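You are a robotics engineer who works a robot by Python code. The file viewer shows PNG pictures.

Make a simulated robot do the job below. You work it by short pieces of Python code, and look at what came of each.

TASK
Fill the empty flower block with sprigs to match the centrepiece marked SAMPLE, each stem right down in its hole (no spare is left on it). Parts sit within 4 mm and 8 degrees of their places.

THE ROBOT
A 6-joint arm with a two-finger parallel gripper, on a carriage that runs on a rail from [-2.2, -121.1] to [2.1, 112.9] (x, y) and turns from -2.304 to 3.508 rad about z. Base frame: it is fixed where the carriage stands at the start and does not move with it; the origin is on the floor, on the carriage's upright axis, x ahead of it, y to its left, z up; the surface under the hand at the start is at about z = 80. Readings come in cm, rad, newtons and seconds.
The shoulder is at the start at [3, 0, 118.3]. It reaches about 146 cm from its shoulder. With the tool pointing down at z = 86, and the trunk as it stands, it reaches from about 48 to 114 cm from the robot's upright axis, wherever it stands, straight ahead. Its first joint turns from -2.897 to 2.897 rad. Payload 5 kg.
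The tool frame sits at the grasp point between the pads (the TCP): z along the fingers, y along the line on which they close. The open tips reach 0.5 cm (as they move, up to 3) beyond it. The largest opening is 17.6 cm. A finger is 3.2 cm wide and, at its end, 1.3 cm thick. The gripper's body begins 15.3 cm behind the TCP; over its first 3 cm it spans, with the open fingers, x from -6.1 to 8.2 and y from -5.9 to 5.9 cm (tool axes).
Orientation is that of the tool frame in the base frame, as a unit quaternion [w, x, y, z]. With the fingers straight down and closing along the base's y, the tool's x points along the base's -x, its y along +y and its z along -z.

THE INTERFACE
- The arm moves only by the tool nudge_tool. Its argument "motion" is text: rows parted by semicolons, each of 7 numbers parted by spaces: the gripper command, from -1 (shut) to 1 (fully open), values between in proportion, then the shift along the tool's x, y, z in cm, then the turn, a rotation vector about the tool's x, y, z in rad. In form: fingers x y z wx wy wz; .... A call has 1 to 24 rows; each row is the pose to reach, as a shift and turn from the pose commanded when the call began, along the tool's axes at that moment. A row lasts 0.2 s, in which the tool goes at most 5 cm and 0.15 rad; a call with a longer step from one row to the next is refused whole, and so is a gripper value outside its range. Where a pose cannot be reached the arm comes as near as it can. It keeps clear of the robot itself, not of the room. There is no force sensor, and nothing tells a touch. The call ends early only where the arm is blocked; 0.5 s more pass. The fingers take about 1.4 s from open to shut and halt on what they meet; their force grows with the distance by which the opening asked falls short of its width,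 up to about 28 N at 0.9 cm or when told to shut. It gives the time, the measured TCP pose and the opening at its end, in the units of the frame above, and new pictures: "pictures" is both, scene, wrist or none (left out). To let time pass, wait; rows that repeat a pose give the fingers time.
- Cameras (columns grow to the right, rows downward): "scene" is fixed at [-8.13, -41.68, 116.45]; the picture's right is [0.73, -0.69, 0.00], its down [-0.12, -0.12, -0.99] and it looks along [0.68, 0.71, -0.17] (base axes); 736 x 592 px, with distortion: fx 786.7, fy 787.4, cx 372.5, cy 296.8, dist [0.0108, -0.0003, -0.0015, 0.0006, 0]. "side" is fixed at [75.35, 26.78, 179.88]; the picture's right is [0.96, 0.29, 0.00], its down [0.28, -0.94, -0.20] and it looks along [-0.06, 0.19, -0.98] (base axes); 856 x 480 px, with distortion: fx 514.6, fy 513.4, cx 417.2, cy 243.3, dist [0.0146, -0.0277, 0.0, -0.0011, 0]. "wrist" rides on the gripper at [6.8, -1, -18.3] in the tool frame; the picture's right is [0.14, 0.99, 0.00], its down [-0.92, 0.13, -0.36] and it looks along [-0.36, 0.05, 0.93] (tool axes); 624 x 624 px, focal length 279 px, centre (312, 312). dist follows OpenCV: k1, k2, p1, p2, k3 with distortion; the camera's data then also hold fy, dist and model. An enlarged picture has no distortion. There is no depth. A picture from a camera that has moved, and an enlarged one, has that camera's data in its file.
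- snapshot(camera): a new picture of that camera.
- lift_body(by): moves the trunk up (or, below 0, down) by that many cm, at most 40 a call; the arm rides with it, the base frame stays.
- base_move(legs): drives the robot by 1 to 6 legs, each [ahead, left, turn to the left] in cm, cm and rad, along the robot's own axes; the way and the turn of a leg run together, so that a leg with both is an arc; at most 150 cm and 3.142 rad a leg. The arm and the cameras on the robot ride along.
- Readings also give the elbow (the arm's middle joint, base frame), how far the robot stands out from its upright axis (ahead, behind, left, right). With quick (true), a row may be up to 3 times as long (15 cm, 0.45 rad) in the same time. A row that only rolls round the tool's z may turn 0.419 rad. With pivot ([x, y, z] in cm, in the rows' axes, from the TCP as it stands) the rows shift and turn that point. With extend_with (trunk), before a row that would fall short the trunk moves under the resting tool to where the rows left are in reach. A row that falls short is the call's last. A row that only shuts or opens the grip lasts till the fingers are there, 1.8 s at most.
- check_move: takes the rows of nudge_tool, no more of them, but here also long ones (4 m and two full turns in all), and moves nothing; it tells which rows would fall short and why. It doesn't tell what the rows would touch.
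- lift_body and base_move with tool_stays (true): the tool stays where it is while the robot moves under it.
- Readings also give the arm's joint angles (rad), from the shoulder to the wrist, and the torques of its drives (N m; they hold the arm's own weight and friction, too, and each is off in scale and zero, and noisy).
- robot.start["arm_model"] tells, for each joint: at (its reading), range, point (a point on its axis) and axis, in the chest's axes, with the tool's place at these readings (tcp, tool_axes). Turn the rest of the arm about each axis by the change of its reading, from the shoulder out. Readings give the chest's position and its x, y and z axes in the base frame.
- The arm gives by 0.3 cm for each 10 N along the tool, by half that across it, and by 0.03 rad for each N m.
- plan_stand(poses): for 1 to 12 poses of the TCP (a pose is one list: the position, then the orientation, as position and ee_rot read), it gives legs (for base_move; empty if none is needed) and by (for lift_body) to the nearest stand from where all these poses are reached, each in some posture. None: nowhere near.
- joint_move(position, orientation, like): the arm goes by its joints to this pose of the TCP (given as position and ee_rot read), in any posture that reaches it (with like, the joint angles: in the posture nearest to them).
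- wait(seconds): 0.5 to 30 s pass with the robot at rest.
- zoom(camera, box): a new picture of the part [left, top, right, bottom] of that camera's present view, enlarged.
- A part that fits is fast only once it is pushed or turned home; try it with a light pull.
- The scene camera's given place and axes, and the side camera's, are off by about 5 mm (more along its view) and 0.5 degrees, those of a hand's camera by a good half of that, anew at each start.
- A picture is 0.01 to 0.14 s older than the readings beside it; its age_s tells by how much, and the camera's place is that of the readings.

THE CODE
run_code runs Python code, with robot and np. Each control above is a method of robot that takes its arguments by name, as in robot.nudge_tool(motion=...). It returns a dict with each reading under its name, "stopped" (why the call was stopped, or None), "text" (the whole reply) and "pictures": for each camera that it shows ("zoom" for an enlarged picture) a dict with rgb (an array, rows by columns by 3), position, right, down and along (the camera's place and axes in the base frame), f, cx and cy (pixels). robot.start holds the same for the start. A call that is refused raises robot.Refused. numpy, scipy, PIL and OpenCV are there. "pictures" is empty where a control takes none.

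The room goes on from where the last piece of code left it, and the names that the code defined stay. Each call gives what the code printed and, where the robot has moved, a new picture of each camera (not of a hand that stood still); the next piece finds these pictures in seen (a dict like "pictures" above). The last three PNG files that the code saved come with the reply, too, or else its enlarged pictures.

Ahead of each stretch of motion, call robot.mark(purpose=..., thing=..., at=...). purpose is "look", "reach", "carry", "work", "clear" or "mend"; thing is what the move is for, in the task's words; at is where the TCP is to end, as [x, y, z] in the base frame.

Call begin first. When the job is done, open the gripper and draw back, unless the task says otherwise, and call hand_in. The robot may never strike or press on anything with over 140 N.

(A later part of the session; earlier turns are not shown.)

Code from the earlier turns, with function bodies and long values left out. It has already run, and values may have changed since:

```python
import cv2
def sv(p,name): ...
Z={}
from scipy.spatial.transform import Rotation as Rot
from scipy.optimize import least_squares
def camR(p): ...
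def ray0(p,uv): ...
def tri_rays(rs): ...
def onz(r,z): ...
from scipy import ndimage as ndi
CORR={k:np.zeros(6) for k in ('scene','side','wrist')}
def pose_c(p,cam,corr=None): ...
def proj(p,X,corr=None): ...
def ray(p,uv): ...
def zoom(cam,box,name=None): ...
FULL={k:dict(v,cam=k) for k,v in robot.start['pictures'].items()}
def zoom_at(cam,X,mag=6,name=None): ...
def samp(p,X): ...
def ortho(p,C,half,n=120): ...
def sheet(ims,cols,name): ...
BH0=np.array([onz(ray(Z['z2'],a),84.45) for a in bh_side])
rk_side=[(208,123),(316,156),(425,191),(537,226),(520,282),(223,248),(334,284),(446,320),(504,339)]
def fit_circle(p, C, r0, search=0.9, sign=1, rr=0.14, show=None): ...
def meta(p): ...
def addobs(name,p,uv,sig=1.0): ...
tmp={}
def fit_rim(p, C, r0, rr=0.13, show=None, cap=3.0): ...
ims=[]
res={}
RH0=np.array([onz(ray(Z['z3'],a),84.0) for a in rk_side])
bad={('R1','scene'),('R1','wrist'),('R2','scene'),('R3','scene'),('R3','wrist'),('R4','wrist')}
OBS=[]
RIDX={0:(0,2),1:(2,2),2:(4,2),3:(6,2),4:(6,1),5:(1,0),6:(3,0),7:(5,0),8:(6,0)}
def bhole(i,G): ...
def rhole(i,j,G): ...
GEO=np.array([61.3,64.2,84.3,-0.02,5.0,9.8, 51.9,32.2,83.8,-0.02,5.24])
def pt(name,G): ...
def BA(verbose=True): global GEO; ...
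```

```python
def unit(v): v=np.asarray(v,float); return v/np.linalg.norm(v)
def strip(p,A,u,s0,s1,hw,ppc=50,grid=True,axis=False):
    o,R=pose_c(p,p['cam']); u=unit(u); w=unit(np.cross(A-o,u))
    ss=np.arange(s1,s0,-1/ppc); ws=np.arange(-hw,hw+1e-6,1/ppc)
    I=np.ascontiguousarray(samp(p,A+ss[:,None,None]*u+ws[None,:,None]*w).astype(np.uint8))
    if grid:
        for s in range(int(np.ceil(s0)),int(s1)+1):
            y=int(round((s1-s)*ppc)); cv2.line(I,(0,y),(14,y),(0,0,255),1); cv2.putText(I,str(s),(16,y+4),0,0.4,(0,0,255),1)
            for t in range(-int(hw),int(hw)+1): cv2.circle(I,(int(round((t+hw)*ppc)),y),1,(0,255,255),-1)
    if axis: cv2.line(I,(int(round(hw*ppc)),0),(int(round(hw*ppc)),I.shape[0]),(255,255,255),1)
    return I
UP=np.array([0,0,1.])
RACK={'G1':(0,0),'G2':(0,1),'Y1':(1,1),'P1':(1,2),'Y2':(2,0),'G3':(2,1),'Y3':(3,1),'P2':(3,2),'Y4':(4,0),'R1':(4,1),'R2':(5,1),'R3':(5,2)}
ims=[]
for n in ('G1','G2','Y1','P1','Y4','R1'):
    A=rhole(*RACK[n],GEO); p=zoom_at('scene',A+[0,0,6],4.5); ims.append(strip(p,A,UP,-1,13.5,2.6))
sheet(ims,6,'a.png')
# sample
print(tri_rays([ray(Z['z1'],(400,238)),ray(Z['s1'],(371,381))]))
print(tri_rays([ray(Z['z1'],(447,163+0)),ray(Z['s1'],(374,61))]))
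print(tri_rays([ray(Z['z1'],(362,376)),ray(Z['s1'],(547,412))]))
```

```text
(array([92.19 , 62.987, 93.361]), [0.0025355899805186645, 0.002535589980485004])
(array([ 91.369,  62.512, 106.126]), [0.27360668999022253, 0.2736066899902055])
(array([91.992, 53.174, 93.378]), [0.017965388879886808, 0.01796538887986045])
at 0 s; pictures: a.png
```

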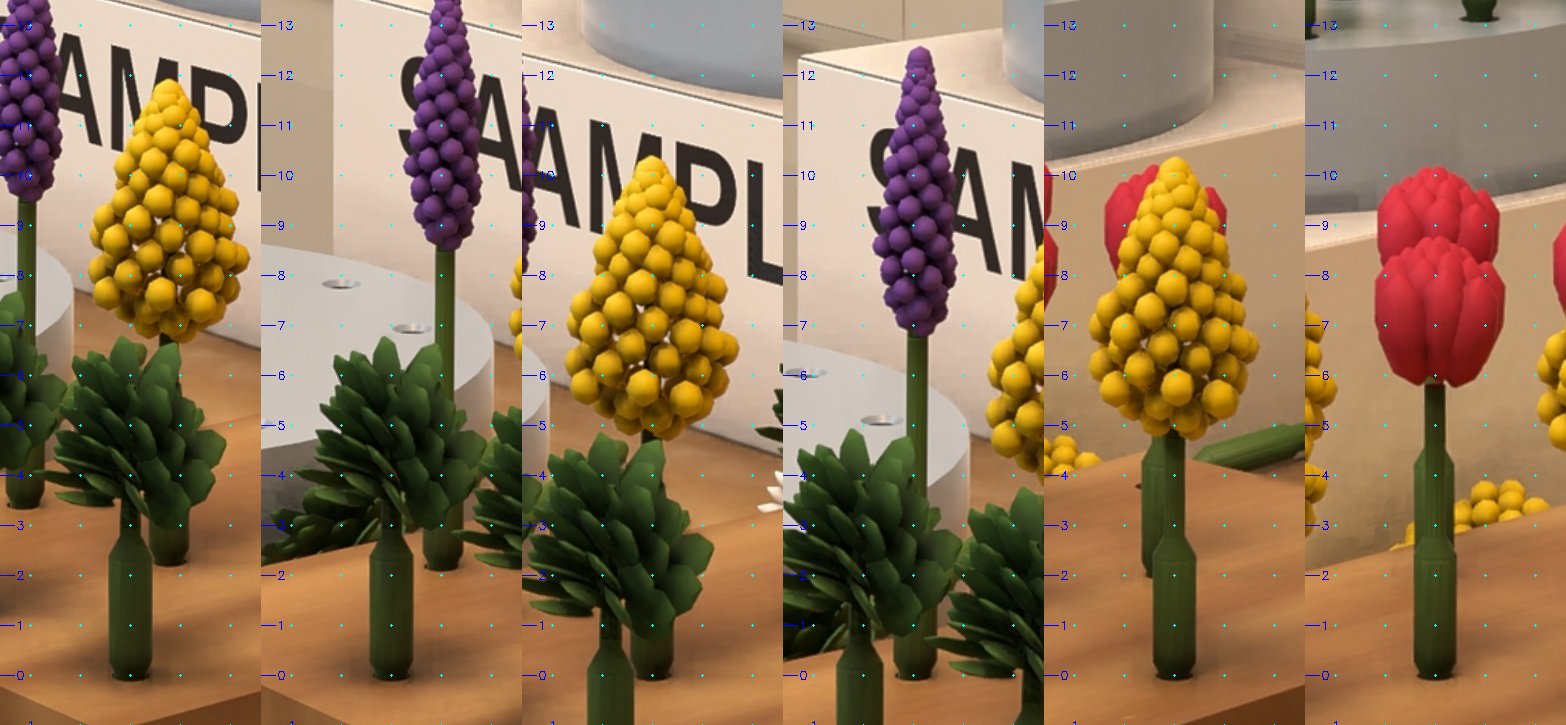

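```python
SG=GEO.copy(); SG[:3]=[92.19,62.987,93.36]
kind={0:'P'}
for i in range(1,7): kind[i]='Y' if i%2 else 'R'
for i in range(7,19): kind[i]=['D','G','Y','G'][(i-7)%4]
I=Z['z1']['rgb'].copy()
for i in range(19):
    u,v=proj(Z['z1'],bhole(i,SG)); cv2.circle(I,(int(u),int(v)),4,(0,255,255),1); cv2.putText(I,'%d%s'%(i,kind[i]),(int(u)-30,int(v)+18),0,0.5,(0,0,255),2)
sv(I,'a.png')
ims=[]
for i in (0,15,13,14,17,12):
    A=bhole(i,SG); p=zoom_at('scene',A+[0,0,6],5.5); ims.append(strip(p,A,UP,-1,13.5,2.6))
sheet(ims,6,'b.png')
def T(a,ua,b,ub): return tri_rays([ray(Z[a],ua),ray(Z[b],ub)])
print('DA tip',T('t1',(369,94),'u3',(548,222)),'head',T('t1',(90,122),'s3',(332,439)))
print('DB tip',T('t3',(254,91),'u3',(208,249)),'head',T('t3',(52,134),'u1',(96,389)))
print('DC tip',T('t3',(322,119),'u1',(239,332)),'calyx',T('t3',(396,281),'u3',(101,364)))
print('DD tip',onz(ray(Z['t2'],(326,91)),80.8),'calyx',T('t2',(168,98),'u3',(409,455)))
print('GA tip',T('t1',(693,188),'u3',(501,401)),'neck',T('t1',(512,167),'u3',(512,303)))
print('GB tip',T('t3',(827,323),'u2',(693,322)),'neck',T('t3',(683,311),'u3',(93,522)))
print('GC tip',T('t2',(696,445),'u2',(628,175)),'neck',T('t2',(580,367),'u2',(455,246)))
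print('YA tip',T('t3',(631,412),'u2',(727,445)),'neck',T('t3',(506,273),'u2',(424,518)))
print('YB tip',T('t2',(611,307),'u2',(390,189)),'neck',T('t2',(510,226),'u2',(214,229)))
```

```text
DA tip (array([56.242, 51.122, 80.884]), [0.08341486314606063, 0.08341486314603362]) head (array([48.274, 47.136, 82.53 ]), [0.09155549190616362, 0.0915554919061602])
DB tip (array([61.024, 28.837, 80.985]), [0.034392068974395784, 0.03439206897438196]) head (array([53.411, 24.513, 82.476]), [0.004943328680859289, 0.004943328680864042])
DC tip (array([64.296, 28.533, 80.798]), [0.013817383733275686, 0.013817383733274208]) calyx (array([69.55 , 22.89 , 82.643]), [0.12059365122811222, 0.12059365122812851])
DD tip [79.814 50.245 80.8  ] calyx (array([72.673, 47.191, 82.81 ]), [0.1678585900407023, 0.1678585900407505])
GA tip (array([67.851, 50.182, 84.652]), [0.021096369614054717, 0.021096369614060754]) neck (array([61.692, 49.722, 82.521]), [0.1646892139334541, 0.16468921393346805])
GB tip (array([87.577, 26.46 , 84.599]), [0.03105897448943583, 0.031058974489433053]) neck (array([81.739, 25.234, 82.303]), [0.13188436769225384, 0.1318843676922717])
GC tip (array([100.325,  38.196,  84.461]), [0.03127896523719737, 0.03127896523719708]) neck (array([94.715, 40.359, 82.778]), [0.048765431934616875, 0.04876543193461964])
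YA tip (array([80.785, 20.55 , 83.924]), [0.03050537182908538, 0.03050537182908014]) neck (array([74.058, 24.53 , 82.545]), [0.038945355167574996, 0.03894535516755353])
YB tip (array([95.191, 43.324, 83.922]), [0.047929961951824904, 0.04792996195180954]) neck (array([89.874, 45.806, 83.097]), [0.09216557798757999, 0.09216557798759793])
at 0 s; pictures: a.png, b.png
```

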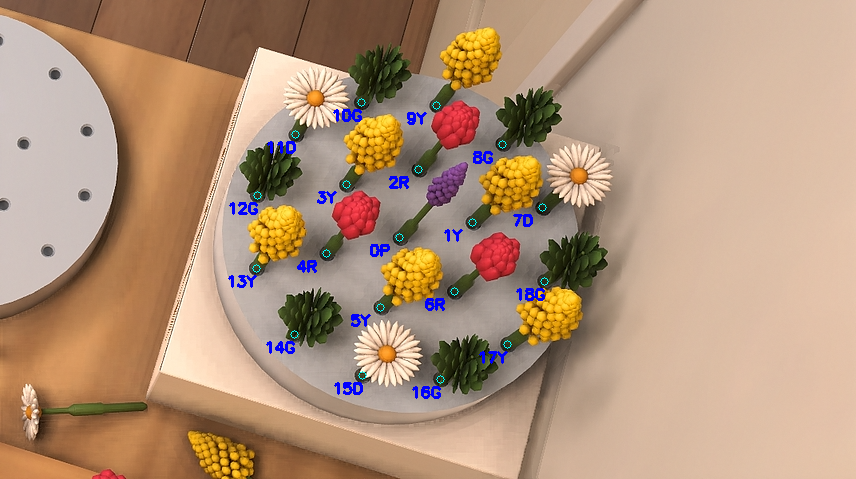

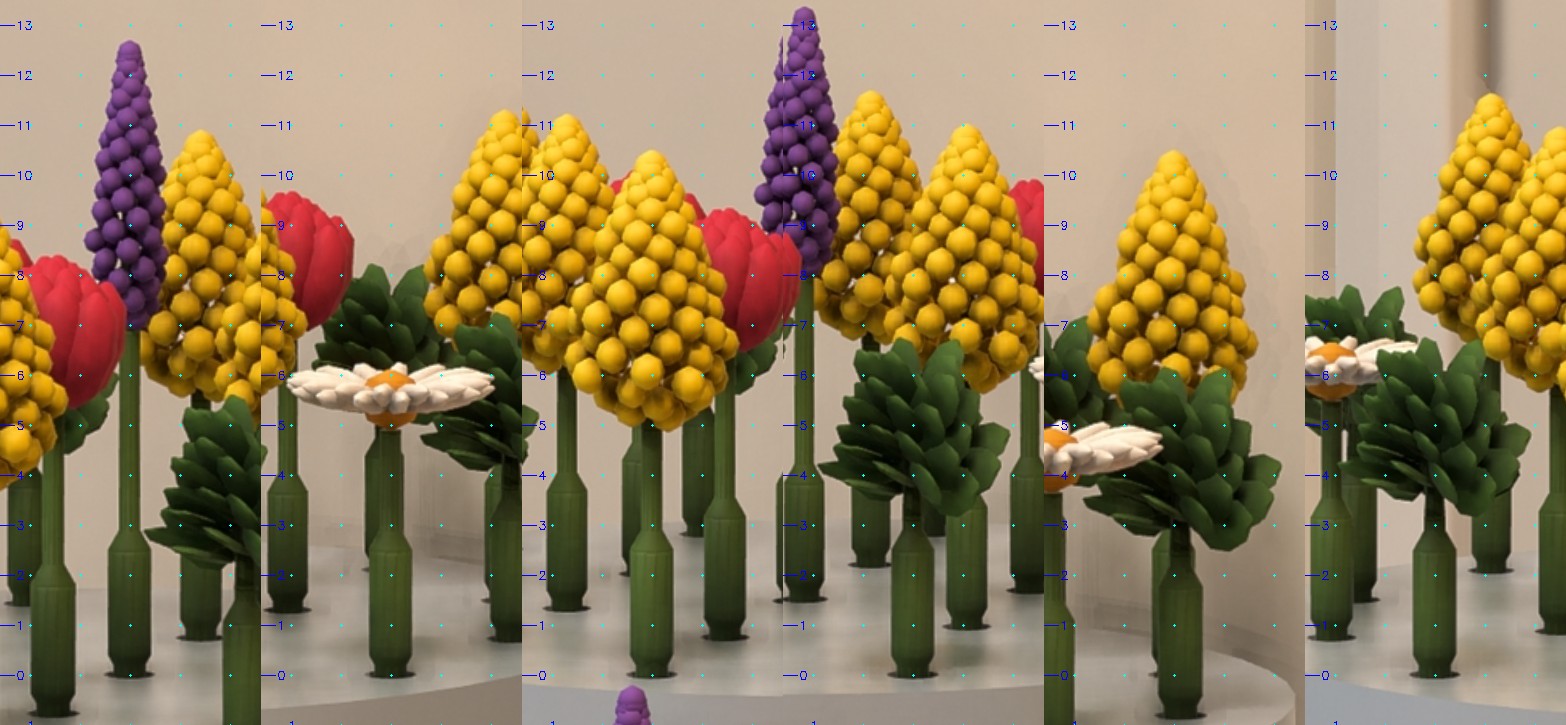

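```python
def q2R(q): return Rot.from_quat([q[1],q[2],q[3],q[0]]).as_matrix()
def R2q(R): x,y,z,w=Rot.from_matrix(R).as_quat(); return [float(w),float(x),float(y),float(z)]
ST=robot.start
def toolplane(p,P,R,x,yr,zr,ppc=45):
    ys=np.arange(yr[0],yr[1],1/ppc); zs=np.arange(zr[0],zr[1],1/ppc)
    X=P+x*R[:,0]+ys[None,:,None]*R[:,1]+zs[:,None,None]*R[:,2]
    I=np.ascontiguousarray(samp(p,X).astype(np.uint8))
    for z in range(int(np.ceil(zr[0])),int(zr[1])+1):
        cv2.putText(I,str(z),(2,int((z-zr[0])*ppc)+4),0,0.4,(0,0,255),1)
        for y in range(int(np.ceil(yr[0])),int(yr[1])+1): cv2.circle(I,(int(round((y-yr[0])*ppc)),int(round((z-zr[0])*ppc))),1,(0,0,255),-1)
    for y in range(int(np.ceil(yr[0])),int(yr[1])+1): cv2.putText(I,str(y),(int((y-yr[0])*ppc)-5,12),0,0.4,(0,0,255),1)
    return I
P0=np.array(ST['position']);R0=q2R(ST['ee_rot'])
p=zoom('scene',[440,40,700,255])
sv(toolplane(p,P0,R0,1.6,(-13.5,13.5),(-19,2)),'a.png')
LY={'DA':([56.242,51.122,80.884],[48.274,47.136,82.53]),'DB':([61.024,28.837,80.985],[53.411,24.513,82.476]),'DC':([64.296,28.533,80.798],[69.55,22.89,82.5]),'DD':([79.814,50.245,80.85],[72.673,47.191,82.4]),
'GA':([67.851,50.182,84.652],[61.692,49.722,82.521]),'GB':([87.577,26.46,84.599],[81.739,25.234,82.303]),'GC':([100.325,38.196,84.461],[94.715,40.359,82.778]),'YA':([80.785,20.55,83.924],[74.058,24.53,82.545]),'YB':([95.191,43.324,83.922],[89.874,45.806,83.097])}
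ims=[]
for n,(a,b) in LY.items():
    a=np.array(a);u=unit(np.array(b)-a); p=zoom_at('side',a+5*u); ims.append(strip(p,a,u,-1,14.5,2.4,ppc=40,axis=True)); print(n,u,np.degrees(np.arcsin(u[2])),np.degrees(np.arctan2(u[1],u[0])))
sheet(ims,9,'b.png')
```

```text
DA [-0.879 -0.44   0.182] 10.46730729122802 -153.4234448014898
DB [-0.857 -0.487  0.168] 9.664607928219453 -150.40447197706143
DC [ 0.665 -0.715  0.216] 12.448132030147828 -47.0444707664358
DD [-0.902 -0.386  0.196] 11.2863144788817 -156.84499956531587
GA [-0.943 -0.07  -0.326] -19.03631448895471 -175.7286547557876
GB [-0.913 -0.192 -0.359] -21.05120841461509 -168.1400328841197
GC [-0.899  0.346 -0.27 ] -15.637722561204592 158.91528128585884
YA [-0.848  0.501 -0.174] -10.005642283837854 149.38950534462498
YB [-0.897  0.419 -0.139] -8.003233088349281 154.97661769187036
at 0 s; pictures: a.png, b.png
```

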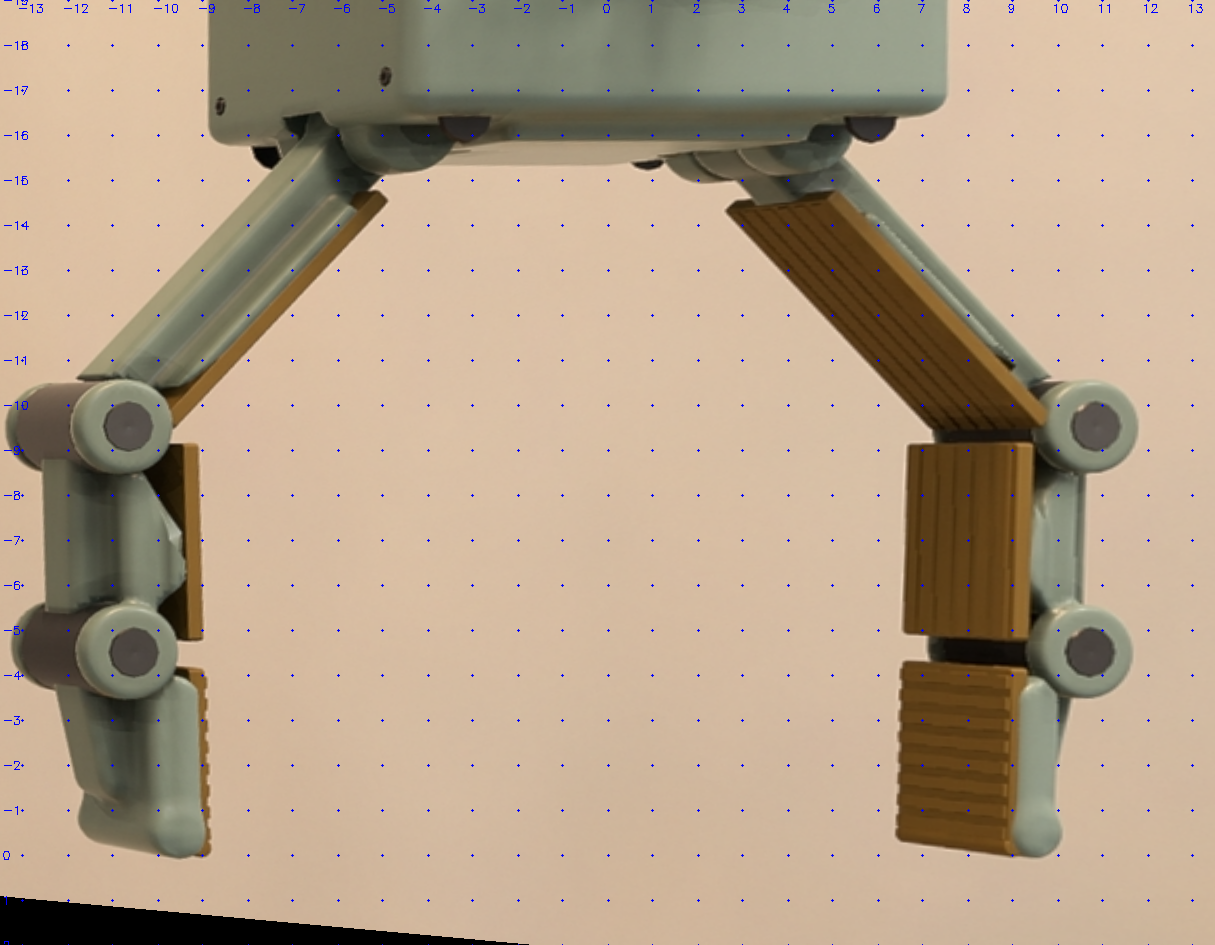

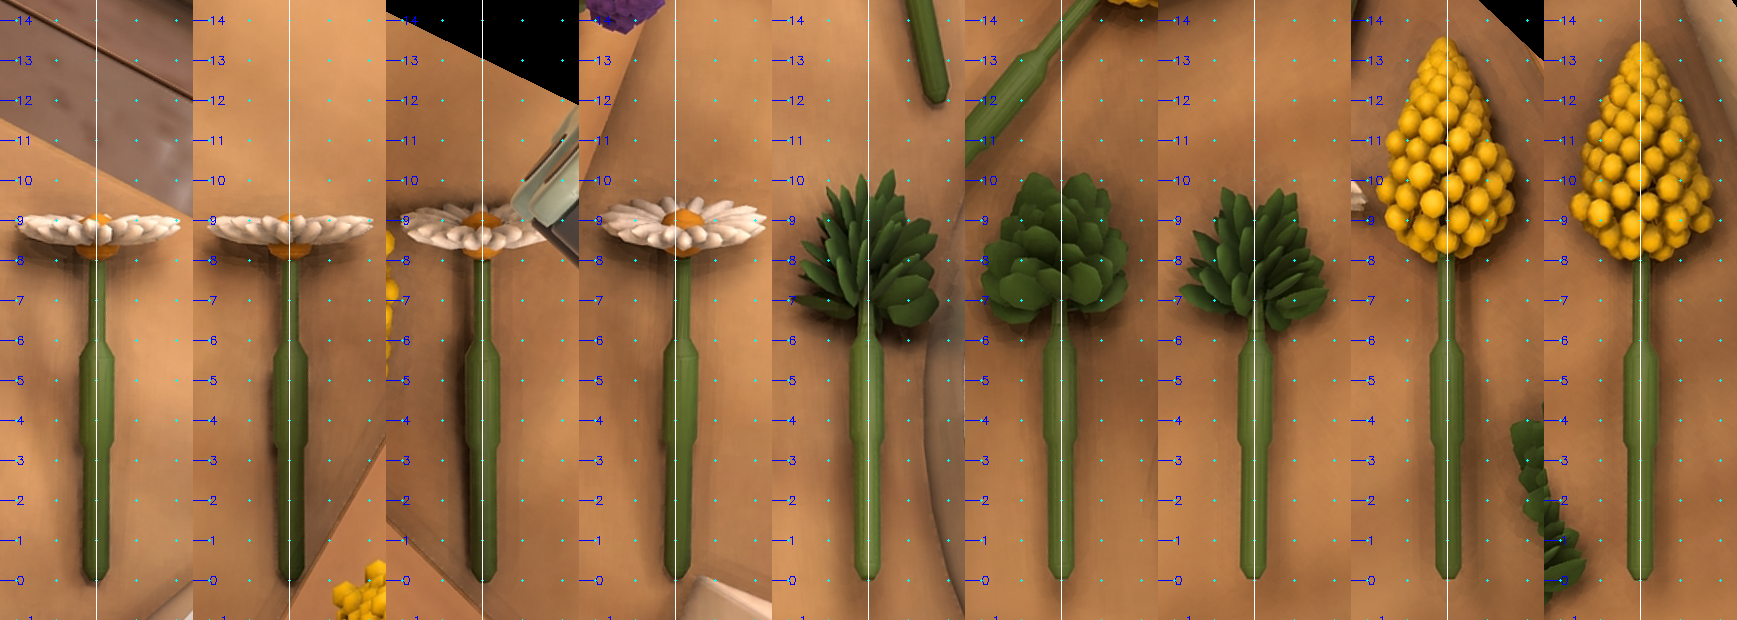

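```python
zr=GEO[8]; zb=GEO[2]
print('rack corners',[onz(ray(Z[a],u),zr) for a,u in (('t1',(98,205)),('t2',(421,243)),('t3',(797,255)),('z3',(137,246)))])
print('rack corner tri',T('t3',(797,255),'u2',(581,325)))
print('rack bottom', T('u3',(267,58),'s2',(208,588)))
rim=[(231,215),(420,43),(613,222),(420,404)]
print('block R',[np.linalg.norm((onz(ray(Z['z2'],u),zb)-GEO[:3])[:2]) for u in rim])
print('box corner',T('z1',(160,371),'s2',(418,170)),T('z1',(258,48),'s2',(92,93)))
print('box',[onz(ray(Z['z3'],u),89.4) for u in ((531,103),(808,189))])
print('table',[onz(ray(FULL['side'],u),80.45) for u in ((360,66),(207,478),(600,268),(549,478))])
print('posts',T('g2',(199,71),'u1',(280,311)),T('g2',(353,121),'u1',(453,256)))
print('washer',T('t3',(532,458),'u1',(707,314)))
p=zoom('scene',[470,0,640,130],'g4')
a=toolplane(p,P0,R0,4.0,(-9,9),(-28,-13))
sv(a,'a.png')
ims=[strip(Z['s3'],np.array([GEO[0],GEO[1],zb]),UP,-6,2,12.5,ppc=35)]
# vertical through rack's near left corner
c=onz(ray(Z['t1'],(98,205)),zr); sv(strip(Z['s3'],c,UP,-5,1,3,ppc=80,axis=True),'b.png')
```

```text
rack corners [array([49.868, 44.265, 84.486]), array([85.821, 43.635, 84.486]), array([85.663, 28.772, 84.486]), array([49.802, 29.503, 84.486])]
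rack corner tri (array([85.678, 28.768, 84.391]), [0.006990122088670997, 0.006990122088683591])
rack bottom (array([49.923, 28.966, 82.607]), [0.5200785059281988, 0.5200785059281915])
block R [np.float64(11.704872598304858), np.float64(11.752905842589456), np.float64(11.766205844611562), np.float64(11.746655951764046)]
box corner (array([79.576, 50.837, 89.36 ]), [0.025059110946023293, 0.025059110946010762]) (array([80.009, 75.572, 89.395]), [0.03466263327973407, 0.034662633279731715])
box [array([79.686, 50.827, 89.4  ]), array([104.286,  50.311,  89.4  ])]
table [array([47.398, 77.988, 80.45 ]), array([45.887, -7.016, 80.45 ]), array([105.147,  50.5  ,  80.45 ]), array([104.798,  10.534,  80.45 ])]
posts (array([53.373, 16.264, 87.264]), [0.01726552912704715, 0.01726552912705557]) (array([61.401, 16.177, 87.285]), [0.019445306217360698, 0.019445306217371356])
washer (array([77.387, 17.354, 81.31 ]), [0.005956410177620683, 0.005956410177632721])
at 0 s; pictures: g4.png, a.png, b.png
```

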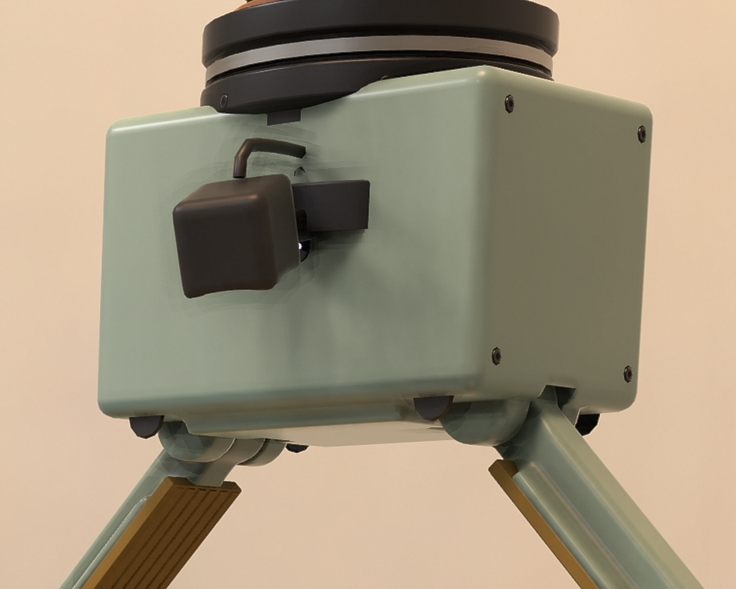

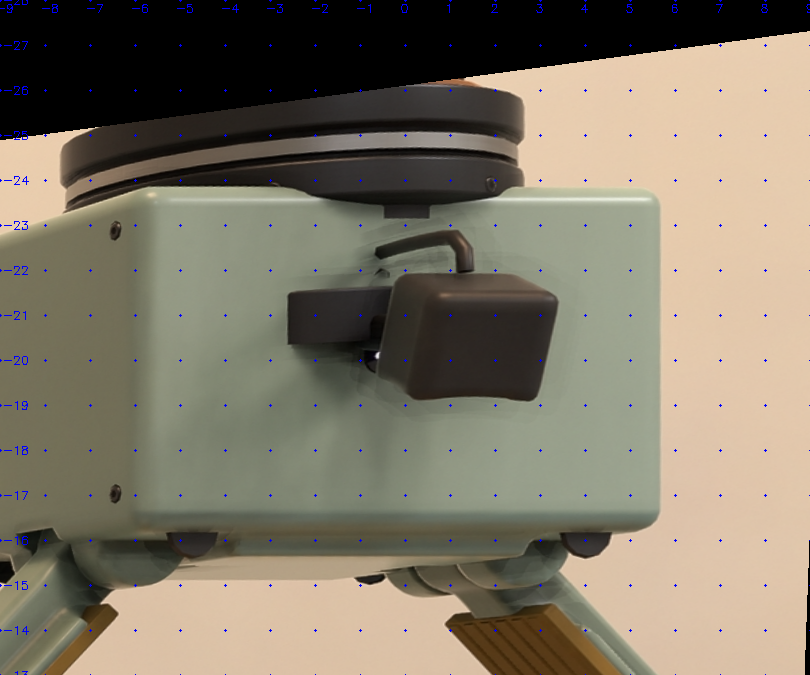

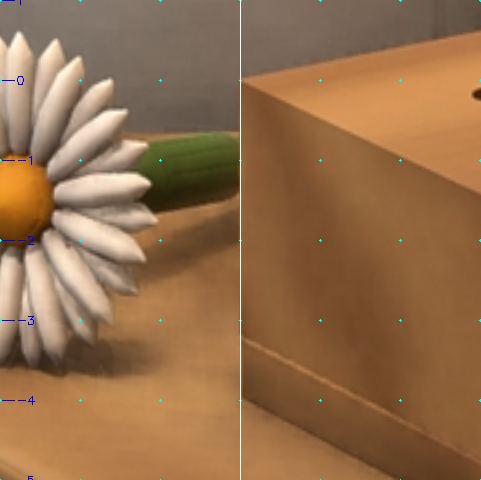

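```python
AM=robot.start['arm_model']; CHEST=np.array(robot.start['chest position'])
JI=[0,1,3,4,5,6]; JAT=np.array(AM['at'])[JI]; JR=np.array(AM['range'])[JI]; JP=np.array(AM['point'])[JI]; JA=np.array([unit(a) for a in np.array(AM['axis'])[JI]])
RT0=np.array(AM['tool_axes']).T; U_,_,V_=np.linalg.svd(RT0); RT0=U_@V_
def rv(v):
    return cv2.Rodrigues(np.asarray(v,float).reshape(3,1))[0]
def lg(R): return Rot.from_matrix(R).as_rotvec()
def fk(q,jac=False):
    R=np.eye(3);t=CHEST.copy();ax=[];ps=[]
    for i in range(6):
        ax.append(R@JA[i]);ps.append(R@JP[i]+t); Ri=rv(JA[i]*(q[i]-JAT[i])); t=t+R@(JP[i]-Ri@JP[i]); R=R@Ri
    P=R@np.array(AM['tcp'])+t; Rt=R@RT0
    if not jac: return P,Rt
    return P,Rt,np.array([np.r_[np.cross(a,P-p),30*a] for a,p in zip(ax,ps)]).T,ps
def ik(P,R,q):
    q=np.array(q,float)
    for it in range(60):
        p,r,J,_=fk(q,True); e=np.r_[P-p,30*lg(R@r.T)]
        if np.abs(e).max()<1e-3: break
        dq=np.linalg.solve(J.T@J+0.05*np.eye(6),J.T@e); q+=dq*min(1,0.3/np.abs(dq).max())
    return q,float(np.abs(e).max())
COM=[(0,0),(0,0.2),(0.3,0.33),(3.3,0.33),(3.5,0.43),(5.55,0.43),(5.95,0.2)]
PROF={'G':COM+[(6.25,0.2),(6.3,1.3),(6.9,1.8),(7.6,1.95),(8.4,1.85),(9.3,1.3),(9.95,0.8),(9.95,0)],
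'Y':COM+[(8.0,0.2),(8.05,0.7),(8.6,1.45),(9.3,1.75),(10.3,1.6),(12,0.9),(13.55,0.25),(13.55,0)],
'R':COM+[(9.0,0.2),(9.05,0.65),(9.8,1.15),(10.5,1.35),(11.3,1.2),(11.9,0.6),(11.9,0)],
'P':COM+[(10.0,0.2),(10.05,0.4),(10.7,0.68),(11.5,0.8),(13,0.65),(15.75,0.2),(15.75,0)],
'D':COM+[(8.05,0.2),(8.1,0.45),(8.4,0.6),(8.6,1.6),(8.85,2.08),(9.15,2.0),(9.15,0)]}
SDF={}
for k,pr in PROF.items():
    pr=np.array(pr); poly=np.r_[pr,pr[::-1]*[1,-1]]; M=np.zeros((800,1400),np.uint8)
    cv2.fillPoly(M,[np.round((poly+[6,8])*50).astype(np.int32)],1); SDF[k]=(ndi.distance_transform_edt(1-M)-ndi.distance_transform_edt(M))/50
def sd_sprig(X,k,A,u):
    d=X-A; s=d@u; r=np.sqrt(np.maximum((d*d).sum(-1)-s*s,0))
    i=np.clip(((r+8)*50).round().astype(int),0,799);j=np.clip(((s+6)*50).round().astype(int),0,1399)
    return SDF[k][i,j]
def sd_box(X,c,h,a=0):
    d=(X-np.array(c))@rv([0,0,a]); q=np.abs(d)-np.array(h); return np.linalg.norm(np.maximum(q,0),axis=-1)+np.minimum(q.max(-1),0)
def sd_cyl(X,c,r,z0,z1):
    q=np.stack([np.hypot(X[:,0]-c[0],X[:,1]-c[1])-r,np.abs(X[:,2]-(z0+z1)/2)-(z1-z0)/2],-1); return np.linalg.norm(np.maximum(q,0),axis=-1)+np.minimum(q.max(-1),0)
TIP0=0.5
def tipz(w): return TIP0+np.sqrt(9.17**2-(w/2+1.9-4.5)**2)-6.75
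def boxpts(x,y,z,st):
    g=[np.linspace(a,b,max(2,int(np.ceil((b-a)/st))+1)) for a,b in (x,y,z)]; G=np.stack(np.meshgrid(*g,indexing='ij'),-1)
    m=np.ones(G.shape[:3],bool); m[1:-1,1:-1,1:-1]=False; return G[m]
def cylx(y,z,r,hx):
    a=np.linspace(0,2*np.pi,14,endpoint=False); return np.array([[x,y+r*np.cos(t),z+r*np.sin(t)] for x in np.linspace(-hx,hx,7) for t in a])
_F=np.r_[boxpts((-1.6,1.6),(0,1.0),(-4.15,0),0.35),boxpts((-1.3,1.3),(1.0,1.3),(-4.15,-0.2),0.35),
  np.array([[x,1.3+(-z-1)/2.7,z] for x in np.linspace(-1,1,5) for z in np.linspace(-3.7,-1,8)]),cylx(1.8,-4.55,1.05,1.9),boxpts((-1.6,1.6),(0,2.6),(-9.2,-4.8),0.8),cylx(1.9,-9.55,1.1,1.9)]
_a=np.linspace(0,2*np.pi,20,endpoint=False)
_B=np.r_[boxpts((-5.0,4.3),(-5.9,5.9),(-23.5,-15.3),1.2),boxpts((4.3,9),(-3,1),(-22.5,-17.8),1.2),
  np.array([[r*np.cos(t),r*np.sin(t),z] for z,r in ((-25,5),(-27,6),(-29,7.5),(-31,8.5),(-33.3,9),(-36,8.5),(-39,6)) for t in _a])]
def gpts(w):
    f=_F+[0,w/2,tipz(w)]; k=np.array([0,w/2+1.9,tipz(w)-9.55]); b=np.array([0,4.5,-16.])
    pr=np.array([k+(b-k)*t+[x,y,0] for t in np.linspace(0,1,8) for x in(-1.6,0,1.6) for y in(-1.5,1.1)])
    f=np.r_[f,pr]; return np.r_[f,f*[1,-1,1],_B]
ZT=GEO[2]-3.95; DEP=3.2
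WORLD={n:(n[0],rhole(*ij,GEO)-DEP*UP,UP) for n,ij in RACK.items()}
for n,(a,b) in LY.items(): WORLD[n]=(n[0],np.array(a),unit(np.array(b)-np.array(a)))
OFF=np.zeros(3)
def clear(X,W,skip=(),detail=False):
    r={}; Xo=X-OFF
    r['table']=sd_box(X,[76,0,ZT-5],[29.5,78,5],-0.019).min(); r['rack']=sd_box(X,rhole(3,1,GEO)-2*UP,[18,7.45,2],GEO[9]).min()
    r['block']=sd_cyl(X,GEO[:2],11.75,ZT,GEO[2]).min(); r['box']=sd_box(Xo,[92.15,63,84.9],[12.4,12.4,4.5],-0.019).min()
    r['sblock']=sd_cyl(Xo,SG[:2],11.75,89,93.4).min(); r['wall']=(104.6-Xo[:,0]).min()
    r['posts']=min(sd_cyl(Xo,[53.4,16.3],.4,80,87.4).min(),sd_cyl(Xo,[61.4,16.2],.4,80,87.4).min(),sd_box(Xo,[57.5,10,81],[10,9,1]).min(),sd_box(Xo,[74,9,81],[4.5,9.3,.6]).min())
    lo=X.min(0)-8;hi=X.max(0)+8
    items=[(n,v) for n,v in W.items() if n not in skip]+[('S%d'%i,(kind[i],bhole(i,SG)+OFF-DEP*UP,UP)) for i in range(19)]
    Xl=X[X[:,2]<112]
    for n,(k,A,u) in items:
        c=A+7*u
        if len(Xl) and (c>lo-5).all() and (c<hi+5).all(): r[n]=sd_sprig(Xl,k,A,u).min()
    s=sorted(r.items(),key=lambda t:t[1])
    return [(n,round(float(d),2)) for n,d in s[:4]] if detail else s[0][1]
def Rdown(yaw): return rv([0,0,np.radians(yaw)])@np.diag([-1.,1,-1])
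GS={'G':6.5,'Y':8.4,'R':9.6,'P':10.4}; GW={'G':3.6,'Y':3.3,'R':2.6,'P':1.5}; GO={'G':4.6,'Y':4.2,'R':3.4,'P':2.4}
def top_pose(k,A,yaw): return A+UP*(GS[k]+tipz(GW[k])),Rdown(yaw)
def top_clear(k,A,yaw,W,skip=(),detail=False):
    P,R=top_pose(k,A,yaw); X=gpts(GO[k])@R.T+P; X=np.concatenate([X+UP*d for d in(0,1.5,3)]); return clear(X,W,skip,detail)
yaws=list(range(-90,90,15))
def scan(k,A,W,skip=()): return np.array([top_clear(k,A,y,W,skip) for y in yaws])
np.set_printoptions(precision=2)
print(np.array(yaws))
for n in RACK: print(n,scan(n[0],WORLD[n][1],WORLD,(n,)))
```

```text
[-90 -75 -60 -45 -30 -15   0  15  30  45  60  75]
G1 [ 1.6   0.61  0.54  0.13 -0.4  -0.66 -0.54 -0.66 -0.35  0.23  1.    1.66]
G2 [-1.23 -1.25 -0.87  0.13 -0.4  -0.66 -0.54 -0.66 -0.35  0.04 -1.01 -1.37]
Y1 [ 0.04 -0.13 -0.13  0.34 -0.13 -0.56 -0.4  -0.49  0.04  0.24 -0.15 -0.1 ]
P1 [2.13 1.77 1.26 0.91 0.81 0.96 1.12 0.92 0.81 0.95 1.34 1.81]
Y2 [ 2.23  1.44  0.98  0.24 -0.15 -0.1   0.04 -0.13 -0.13  0.34  1.08  1.54]
G3 [-1.23 -1.25 -0.87  0.04 -1.01 -1.37 -1.23 -1.25 -0.87  0.04 -1.01 -1.37]
Y3 [-0.1  -0.19 -0.13  0.34 -0.13 -0.56 -0.4  -0.49  0.04  0.24 -0.15 -0.19]
P2 [2.13 1.77 1.26 0.91 0.81 0.96 1.12 0.92 0.81 0.95 1.34 1.81]
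Y4 [ 2.23  1.53  1.48  0.74  0.1  -0.19 -0.1  -0.19  0.17  0.84  1.39  1.54]
R1 [0.5  0.3  0.3  0.53 0.26 0.34 0.5  0.3  0.3  0.53 0.26 0.34]
R2 [0.68 0.55 0.64 0.9  0.61 0.57 0.68 0.55 0.64 0.9  0.61 0.57]
R3 [2.58 2.04 1.48 0.9  0.61 0.57 0.68 0.55 0.64 0.96 1.58 2.1 ]
at 0 s; pictures: none, as the robot has not moved
```

```python
def side_pose(A,u,n,beta,s0,r0,camup=True):
    # finger's lower end corner at s0 along the stem and r0 beyond its axis; n points from the stem to the hand
    b=np.radians(beta); z=-(np.cos(b)*u+np.sin(b)*n); up=np.sin(b)*u-np.cos(b)*n
    x=up if camup else -up; R=np.array([x,np.cross(z,x),z]).T
    return A+s0*u-r0*n+1.6*up-tipz(0.86)*z,R
def nvec(u,rho): return rv(u*np.radians(rho))@unit(UP-u*u[2])
SP={'D':(72,3.4,0.35),'Y':(72,3.4,0.8),'G':(88,2.95,1.1)}
def pick_clear(n,rho,W,w=2.6,camup=True,sp=None,detail=False):
    k,A,u=W[n]; P,R=side_pose(A,u,nvec(u,rho),*(sp or SP[k]),camup); X=gpts(w)@R.T+P
    X=np.concatenate([X-R[:,2]*d for d in(0,1.5,3,5)]); return clear(X,W,(n,),detail)
W2={n:v for n,v in WORLD.items() if n in LY or n in('P1',)}
for n in LY:
    print(n)
    for rho in(-30,-20,-10,0,10,20,30): print('  ',rho,pick_clear(n,rho,W2,detail=True),' | full',pick_clear(n,rho,WORLD,detail=True)[:2])
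```

```text
DA
   -30 [('rack', -1.24), ('table', -0.81), ('P1', 0.06), ('block', 3.04)]  | full [('rack', -1.24), ('table', -0.81)]
   -20 [('rack', -0.91), ('table', -0.56), ('P1', 0.48), ('block', 3.06)]  | full [('rack', -0.91), ('table', -0.56)]
   -10 [('rack', -0.41), ('table', -0.25), ('P1', 1.06), ('block', 3.07)]  | full [('rack', -0.41), ('table', -0.25)]
   0 [('rack', 0.11), ('table', 0.12), ('block', 2.83), ('P1', 3.51)]  | full [('rack', 0.11), ('table', 0.12)]
   10 [('table', -0.25), ('rack', 0.73), ('block', 2.71), ('GA', 4.26)]  | full [('table', -0.25), ('rack', 0.73)]
   20 [('table', -0.56), ('rack', 1.43), ('block', 2.74), ('GA', 4.14)]  | full [('table', -0.56), ('rack', 1.43)]
   30 [('table', -0.81), ('rack', 1.61), ('block', 2.83), ('GA', 4.08)]  | full [('table', -0.81), ('rack', 1.61)]
DB
   -30 [('table', -0.8), ('rack', -0.01), ('posts', 1.73), ('DC', 5.9)]  | full [('table', -0.8), ('rack', -0.01)]
   -20 [('table', -0.55), ('rack', -0.08), ('posts', 2.32), ('DC', 5.9)]  | full [('table', -0.55), ('rack', -0.08)]
   -10 [('table', -0.24), ('rack', -0.08), ('posts', 2.95), ('DC', 5.89)]  | full [('table', -0.24), ('rack', -0.08)]
   0 [('rack', -0.28), ('table', 0.13), ('posts', 3.67), ('DC', 5.84)]  | full [('rack', -0.28), ('table', 0.13)]
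   10 [('rack', -0.64), ('table', -0.24), ('posts', 4.36), ('DC', 5.79)]  | full [('G1', -0.68), ('rack', -0.64)]
   20 [('rack', -1.24), ('table', -0.55), ('posts', 4.33), ('DC', 5.78)]  | full [('G1', -1.55), ('rack', -1.24)]
   30 [('rack', -1.8), ('table', -0.8), ('posts', 4.33), ('DC', 5.78)]  | full [('rack', -1.8), ('G1', -1.52)]
DC
   -30 [('YA', -1.45), ('table', -0.66), ('rack', -0.48), ('posts', 3.07)]  | full [('YA', -1.45), ('table', -0.66)]
   -20 [('YA', -0.91), ('table', -0.41), ('rack', -0.28), ('posts', 3.05)]  | full [('YA', -0.91), ('Y4', -0.77)]
   -10 [('YA', -0.54), ('table', -0.1), ('rack', -0.0), ('posts', 3.07)]  | full [('YA', -0.54), ('table', -0.1)]
   0 [('YA', -0.3), ('table', 0.26), ('rack', 0.52), ('posts', 2.93)]  | full [('YA', -0.3), ('table', 0.26)]
   10 [('YA', -0.3), ('table', -0.1), ('rack', 1.15), ('posts', 2.22)]  | full [('YA', -0.3), ('table', -0.1)]
   20 [('YA', -0.46), ('table', -0.41), ('rack', 1.25), ('posts', 1.53)]  | full [('YA', -0.46), ('table', -0.41)]
   30 [('table', -0.66), ('YA', -0.36), ('posts', 0.83), ('rack', 1.25)]  | full [('table', -0.66), ('YA', -0.36)]
DD
   -30 [('rack', -1.32), ('table', -0.75), ('box', 3.27), ('GA', 4.81)]  | full [('rack', -1.32), ('R3', -0.79)]
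   -20 [('rack', -0.92), ('table', -0.5), ('box', 3.33), ('GA', 4.38)]  | full [('rack', -0.92), ('R3', -0.9)]
   -10 [('rack', -0.54), ('table', -0.19), ('box', 3.37), ('GA', 3.99)]  | full [('rack', -0.54), ('R3', -0.39)]
   0 [('rack', 0.11), ('table', 0.18), ('box', 3.4), ('GA', 3.65)]  | full [('rack', 0.11), ('table', 0.18)]
   10 [('table', -0.19), ('rack', 0.67), ('GA', 3.37), ('box', 3.43)]  | full [('table', -0.19), ('rack', 0.67)]
   20 [('table', -0.5), ('rack', 1.4), ('block', 3.09), ('GA', 3.12)]  | full [('table', -0.5), ('rack', 1.4)]
   30 [('table', -0.75), ('rack', 1.45), ('block', 2.11), ('GA', 2.91)]  | full [('table', -0.75), ('rack', 1.45)]
GA
   -30 [('block', -0.73), ('rack', -0.15), ('table', -0.02), ('P1', 0.22)]  | full [('block', -0.73), ('Y1', -0.46)]
   -20 [('block', -0.74), ('P1', -0.28), ('table', 0.23), ('rack', 0.56)]  | full [('block', -0.74), ('P1', -0.28)]
   -10 [('block', -0.67), ('P1', -0.3), ('table', 0.54), ('rack', 1.01)]  | full [('block', -0.67), ('P1', -0.3)]
   0 [('block', -0.82), ('table', 0.9), ('rack', 1.65), ('P1', 1.95)]  | full [('block', -0.82), ('table', 0.9)]
   10 [('block', -1.01), ('table', 0.54), ('rack', 2.38), ('P1', 4.13)]  | full [('block', -1.01), ('table', 0.54)]
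   20 [('block', -1.28), ('table', 0.23), ('rack', 2.9), ('P1', 5.32)]  | full [('block', -1.28), ('table', 0.23)]
   30 [('block', -1.75), ('table', -0.02), ('rack', 2.89), ('DD', 5.45)]  | full [('block', -1.75), ('table', -0.02)]
GB
   -30 [('table', -0.24), ('rack', 0.19), ('YA', 0.82), ('posts', 4.37)]  | full [('table', -0.24), ('rack', 0.19)]
   -20 [('table', 0.0), ('rack', 0.13), ('YA', 0.84), ('posts', 4.51)]  | full [('table', 0.0), ('rack', 0.13)]
   -10 [('rack', 0.16), ('table', 0.3), ('YA', 0.91), ('posts', 4.76)]  | full [('rack', 0.16), ('table', 0.3)]
   0 [('rack', -0.02), ('table', 0.66), ('YA', 0.99), ('posts', 5.11)]  | full [('rack', -0.02), ('table', 0.66)]
   10 [('rack', -0.42), ('table', 0.3), ('YA', 1.38), ('posts', 5.55)]  | full [('rack', -0.42), ('table', 0.3)]
   20 [('rack', -0.93), ('table', 0.0), ('YA', 1.96), ('DA', 5.9)]  | full [('rack', -0.93), ('table', 0.0)]
   30 [('rack', -1.41), ('table', -0.24), ('YA', 2.54), ('DC', 5.9)]  | full [('rack', -1.41), ('R2', -0.51)]
GC
   -30 [('table', 0.1), ('YB', 0.77), ('rack', 5.37), ('DD', 5.9)]  | full [('table', 0.1), ('YB', 0.77)]
   -20 [('table', 0.35), ('YB', 0.77), ('rack', 5.85), ('wall', 5.89)]  | full [('table', 0.35), ('YB', 0.77)]
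   -10 [('table', 0.67), ('YB', 0.7), ('wall', 5.81), ('DC', 5.9)]  | full [('table', 0.67), ('YB', 0.7)]
   0 [('YB', 0.54), ('table', 1.03), ('S15', 3.06), ('S14', 4.47)]  | full [('YB', 0.54), ('table', 1.03)]
   10 [('S15', -0.08), ('YB', 0.16), ('table', 0.67), ('S14', 2.6)]  | full [('S15', -0.08), ('YB', 0.16)]
   20 [('S15', -0.28), ('YB', -0.06), ('S16', -0.04), ('table', 0.35)]  | full [('S15', -0.28), ('YB', -0.06)]
   30 [('S14', -1.28), ('S5', -1.27), ('S16', -0.99), ('sblock', -0.71)]  | full [('S14', -1.28), ('S5', -1.27)]
YA
   -30 [('table', -0.43), ('GB', 0.39), ('DC', 1.06), ('posts', 1.85)]  | full [('table', -0.43), ('GB', 0.39)]
   -20 [('table', -0.21), ('GB', 0.06), ('DC', 1.11), ('rack', 1.75)]  | full [('table', -0.21), ('GB', 0.06)]
   -10 [('GB', -0.19), ('table', 0.08), ('rack', 1.12), ('DC', 1.22)]  | full [('GB', -0.19), ('table', 0.08)]
   0 [('GB', -0.4), ('table', 0.45), ('rack', 0.58), ('DC', 1.38)]  | full [('Y4', -0.79), ('GB', -0.4)]
   10 [('GB', -0.54), ('table', 0.08), ('rack', 0.2), ('DC', 1.53)]  | full [('Y4', -1.22), ('GB', -0.54)]
   20 [('GB', -0.47), ('rack', -0.27), ('table', -0.21), ('DC', 1.66)]  | full [('Y4', -1.2), ('GB', -0.47)]
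   30 [('rack', -0.75), ('table', -0.43), ('GB', -0.37), ('DC', 1.9)]  | full [('rack', -0.75), ('Y4', -0.68)]
YB
   -30 [('rack', -0.62), ('table', -0.23), ('GC', 0.7), ('box', 1.46)]  | full [('rack', -0.62), ('R2', -0.23)]
   -20 [('rack', -0.19), ('table', -0.01), ('GC', 0.55), ('box', 0.92)]  | full [('rack', -0.19), ('table', -0.01)]
   -10 [('rack', 0.01), ('table', 0.29), ('box', 0.35), ('GC', 0.38)]  | full [('rack', 0.01), ('table', 0.29)]
   0 [('S14', -0.95), ('box', -0.49), ('sblock', -0.02), ('rack', 0.32)]  | full [('S14', -0.95), ('box', -0.49)]
   10 [('sblock', -1.49), ('box', -1.34), ('S13', -1.03), ('S14', -1.0)]  | full [('sblock', -1.49), ('box', -1.34)]
   20 [('sblock', -2.18), ('box', -2.09), ('S5', -1.25), ('S14', -1.21)]  | full [('sblock', -2.18), ('box', -2.09)]
   30 [('box', -3.13), ('sblock', -2.2), ('S3', -1.36), ('S5', -1.26)]  | full [('box', -3.13), ('sblock', -2.2)]
at 0 s; pictures: none, as the robot has not moved
```

```python
np.set_printoptions(precision=3)
CMD=[np.array(ST['position'],float),Rdown(0),17.6]
LOG=[]
def sstep(t): t=np.clip(t,0,1); return t*t*(3-2*t)
def lin(t,e=0.2):
    t=np.clip(t,0,1); v=1/(1-e)
    return np.where(t<e,v*t*t/(2*e),np.where(t>1-e,1-v*(1-t)**2/(2*e),v*(t-e/2)))
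def blend(pts,rad,M=300):
    pts=[np.array(p,float) for p in pts]; out=[pts[0]]
    rad=[rad]*len(pts) if np.isscalar(rad) else [0]+list(rad)+[0]
    for i in range(1,len(pts)-1):
        a,b,c=pts[i-1:i+2]; la,lc=np.linalg.norm(a-b),np.linalg.norm(c-b)
        ra,rc=(rad[i],rad[i]) if np.isscalar(rad[i]) else rad[i]
        ra=min(ra,la*(1 if i==1 else .5));rc=min(rc,lc*(1 if i==len(pts)-2 else .5))
        p0=b+(a-b)/la*ra;p2=b+(c-b)/lc*rc
        out+=[(1-t)**2*p0+2*t*(1-t)*b+t*t*p2 for t in np.linspace(0,1,25)]
    out.append(pts[-1]); out=np.array(out); s=np.r_[0,np.cumsum(np.linalg.norm(np.diff(out,axis=0),axis=1)+1e-9)]
    ss=np.linspace(0,s[-1],M); return np.stack([np.interp(ss,s,out[:,k]) for k in range(3)],-1),ss
def mkpath(vias,R1,w1,rad=6,rot=(0,0),wsp=(0,0),rvec=None,start=None):
    P0_,R0_,w0=start or CMD
    Ps,ss=blend([P0_]+list(vias),rad); L=ss[-1]
    t=lin((ss-rot[0])/max(L-rot[0]-rot[1],1e-6)); v=lg(R1@R0_.T) if rvec is None else rvec
    Rs=np.array([rv(v*a)@R0_ for a in t]); ws=w0+(w1-w0)*np.clip((ss-wsp[0])/max(L-wsp[0]-wsp[1],1e-6),0,1)
    return Ps,Rs,ws
def rows_of(path,v0=1.5,v1=1.0,vmax=4.6,acc=1.0,wmax=0.142):
    Ps,Rs,ws=path; dp=np.linalg.norm(np.diff(Ps,axis=0),axis=1); s=np.r_[0,np.cumsum(dp)]; sm=(s[1:]+s[:-1])/2
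    da=np.linalg.norm(Rot.from_matrix(np.einsum('nij,nkj->nik',Rs[1:],Rs[:-1])).as_rotvec(),axis=1)
    v=np.minimum(vmax,np.minimum(np.sqrt(v0**2+2*acc*sm),np.sqrt(v1**2+2*acc*(s[-1]-sm))))
    c=np.r_[0,np.cumsum(np.maximum(np.maximum(dp/v,da/wmax),np.abs(np.diff(ws))/2.3)+1e-9)]; N=max(1,int(np.ceil(c[-1]-1e-3)))
    out=[]
    for x in np.interp(np.linspace(0,c[-1],N+1)[1:],c,np.arange(len(c))):
        i=min(int(x),len(c)-2);f=x-i
        out.append((Ps[i]*(1-f)+Ps[i+1]*f,rv(lg(Rs[i+1]@Rs[i].T)*f)@Rs[i],ws[i]*(1-f)+ws[i+1]*f))
    return out
def motion(rows,base=None):
    P,R,_=base or CMD
    return '; '.join('%.4f %.3f %.3f %.3f %.5f %.5f %.5f'%(np.clip(w/8.8-1,-1,1),*(R.T@(p-P)),*lg(R.T@r)) for p,r,w in rows)
def qnow(): return np.array(ST['joint angles'])[JI]
def sprig_pts(k,A,u,smin=0):
    pr=np.array(PROF[k]); e1=unit(np.cross(u,[0.3,0.5,0.81]));e2=np.cross(u,e1); a=np.linspace(0,2*np.pi,14,endpoint=False)
    pr=np.r_[pr,(pr[1:]+pr[:-1])/2]; pr=pr[pr[:,0]>=smin]
    return np.array([A+s*u+r*(np.cos(t)*e1+np.sin(t)*e2) for s,r in pr for t in a])
HELD=None
def check(rows,skip=(),held=None,w=None,start=None,q=None,verbose=True,W=None):
    prev=start or CMD; q=qnow() if q is None else q; out=[];qs=[q];W=W or WORLD;hs=[]
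    for p,r,ww in rows:
        best=None;bh=None
        for f in(0.5,1):
            P=prev[0]*(1-f)+p*f;R=rv(lg(r@prev[1].T)*f)@prev[1]; wf=w or prev[2]*(1-f)+ww*f
            d=clear(gpts(wf)@R.T+P,W,skip,True)[0]
            if best is None or d[1]<best[1]: best=d
            if held is not None:
                d=clear(sprig_pts(*held)@R.T+P,W,skip,True)[0]
                if bh is None or d[1]<bh[1]: bh=d
        q,e=ik(p,r,q); qs.append(q); out.append(best); hs.append(bh); prev=(p,r,ww)
        if e>0.05: print('IK fail',e)
    qs=np.array(qs); lim=np.minimum(qs-JR[:,0],JR[:,1]-qs).min(0)
    if verbose:
        print(len(rows),'rows; hand:',' '.join('%s:%.1f'%d for d in out))
        if held is not None: print('  held:',' '.join('%s:%.1f'%d for d in hs))
        print('  q end',q.round(2),'limit margin',lim.round(2),'max dq',np.abs(np.diff(qs,axis=0)).max(0).round(2))
    return q
def cur(): return np.array(ST['position'],float),q2R(ST['ee_rot'])
def run(rows,pictures='both'):
    global ST,CMD
    assert len(rows)<=24
    r=robot.nudge_tool(motion=motion(rows),pictures=pictures); ST=r
    CMD=[rows[-1][0].copy(),rows[-1][1].copy(),rows[-1][2]]
    for k,v in r['pictures'].items(): FULL[k]=dict(v,cam=k)
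    P,R=cur(); LOG.append((r['t'],CMD[0].copy(),CMD[1].copy(),P,R,r['grip_width'],np.array(r['joint torques']),np.array(r['joint angles'])))
    print('t',r['t'],'stopped',r['stopped'],'pos',P,'err',(P-CMD[0]).round(2),'rot err',lg(R@CMD[1].T).round(4),'w',r['grip_width'],'tq',r['joint torques'])
    return r
def mark(purpose,thing,at): robot.mark(purpose=purpose,thing=thing,at=[round(float(a),1) for a in at])
Pg,Rg=top_pose('G',WORLD['G1'][1],75)
Ph=Pg+UP*6
rows=rows_of(mkpath([Ph+UP*9,Ph],Rg,4.6,rad=[(14,7)],rot=(0,3),wsp=(0,12)))
check(rows); print(robot.check_move(motion=motion(rows))['text'])
```

```text
13 rows; hand: posts:20.5 posts:19.5 posts:18.9 posts:17.6 posts:16.8 posts:16.4 posts:16.3 posts:16.5 posts:17.0 Y2:7.5 Y1:5.4 G1:4.2 G1:2.9
  q end [-0.57  0.53  2.23  0.    0.38 -0.74] limit margin [2.29 1.53 0.33 2.86 1.3  2.26] max dq [0.04 0.04 0.03 0.   0.06 0.1 ]
every row is in reach
at 0 s; pictures: scene, wrist, side
```

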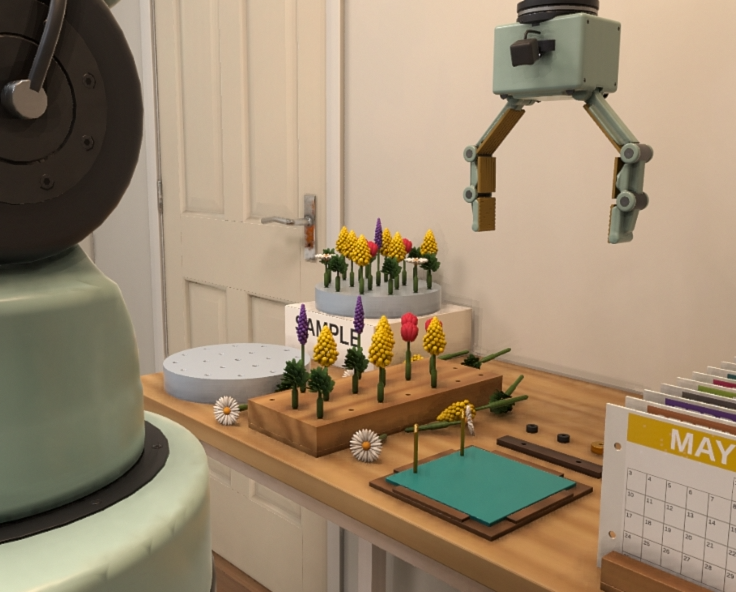

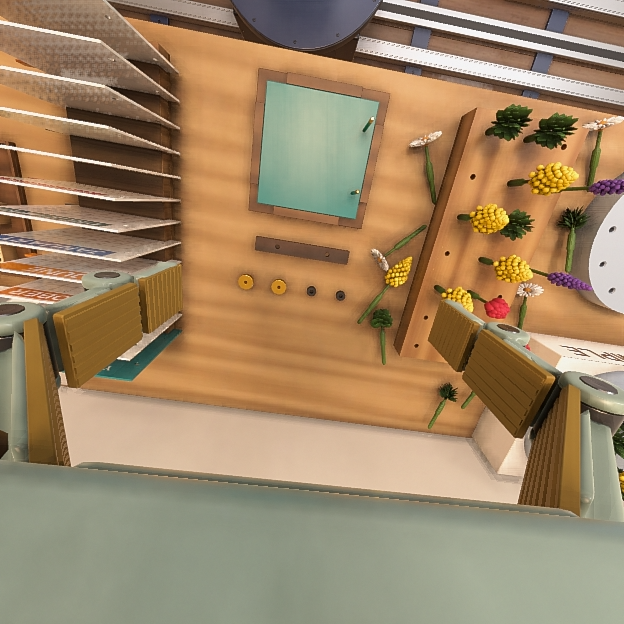

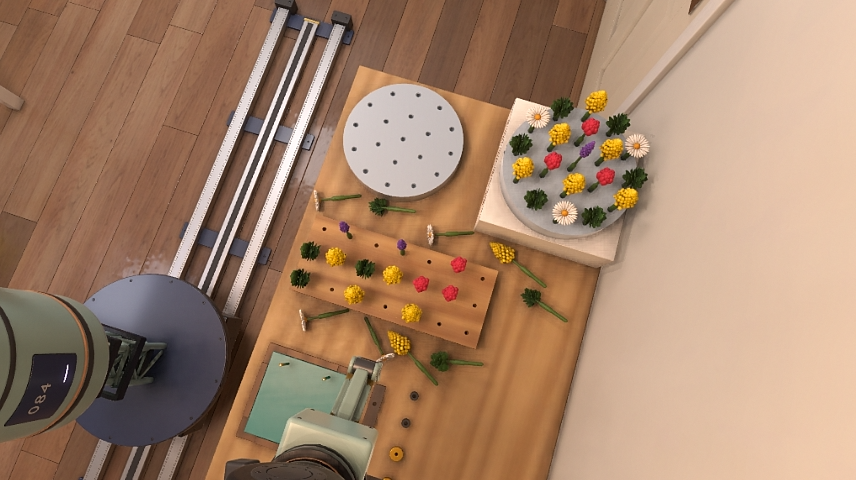

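```python
REF={}
for n in LY:
    k,A,u=WORLD[n]
    REF[n]=[zoom_at(c,A+4.5*u,m) for c,m in(('scene',6),('side',6),('wrist',5))]
REF['hand0']=(P0,R0,[zoom_at('scene',P0+[-1.8,s*10.6,6]) for s in(1,-1)])
mark('reach','green sprig in the rack',Pg)
r=run(rows)
print(r['text'])
```

```text
t 3.1 stopped None pos [52.16 31.6  96.69] err [0.12 0.01 0.02] rot err [0.004 0.001 0.001] w 4.61 tq [-0.43, -49.87, -1.0, -11.98, -0.33, -0.8, -0.15]
t: 3.1
position: [52.16, 31.6, 96.69]
ee_rot: [0.001, -0.609, 0.793, 0.002]
grip_width: 4.61
joint angles: [-0.571, 0.532, 0.0, 2.231, 0.007, 0.379, -0.745]
joint torques: [-0.43, -49.87, -1.0, -11.98, -0.33, -0.8, -0.15]
elbow: [33.98, 19.99, 172.01]
joints allow a turn about the tool's z of: [3.665, -2.269]
trunk travel left (down, up): [-15.0, 20.0]
robot x, y, heading: [0.05, -0.04, -0.003]
stands out: [59.2, 24.7, 136.1, 144.3]
chest position: [-0.06, 0.05, 118.34]
chest axes: [[1.0, 0.0, 0.0001], [0.0, 1.0, 0.0001], [-0.0001, -0.0001, 1.0]]
at 3 s; pictures: scene, wrist, side, 136_zoom.png, 137_zoom.png, 138_zoom.png
```

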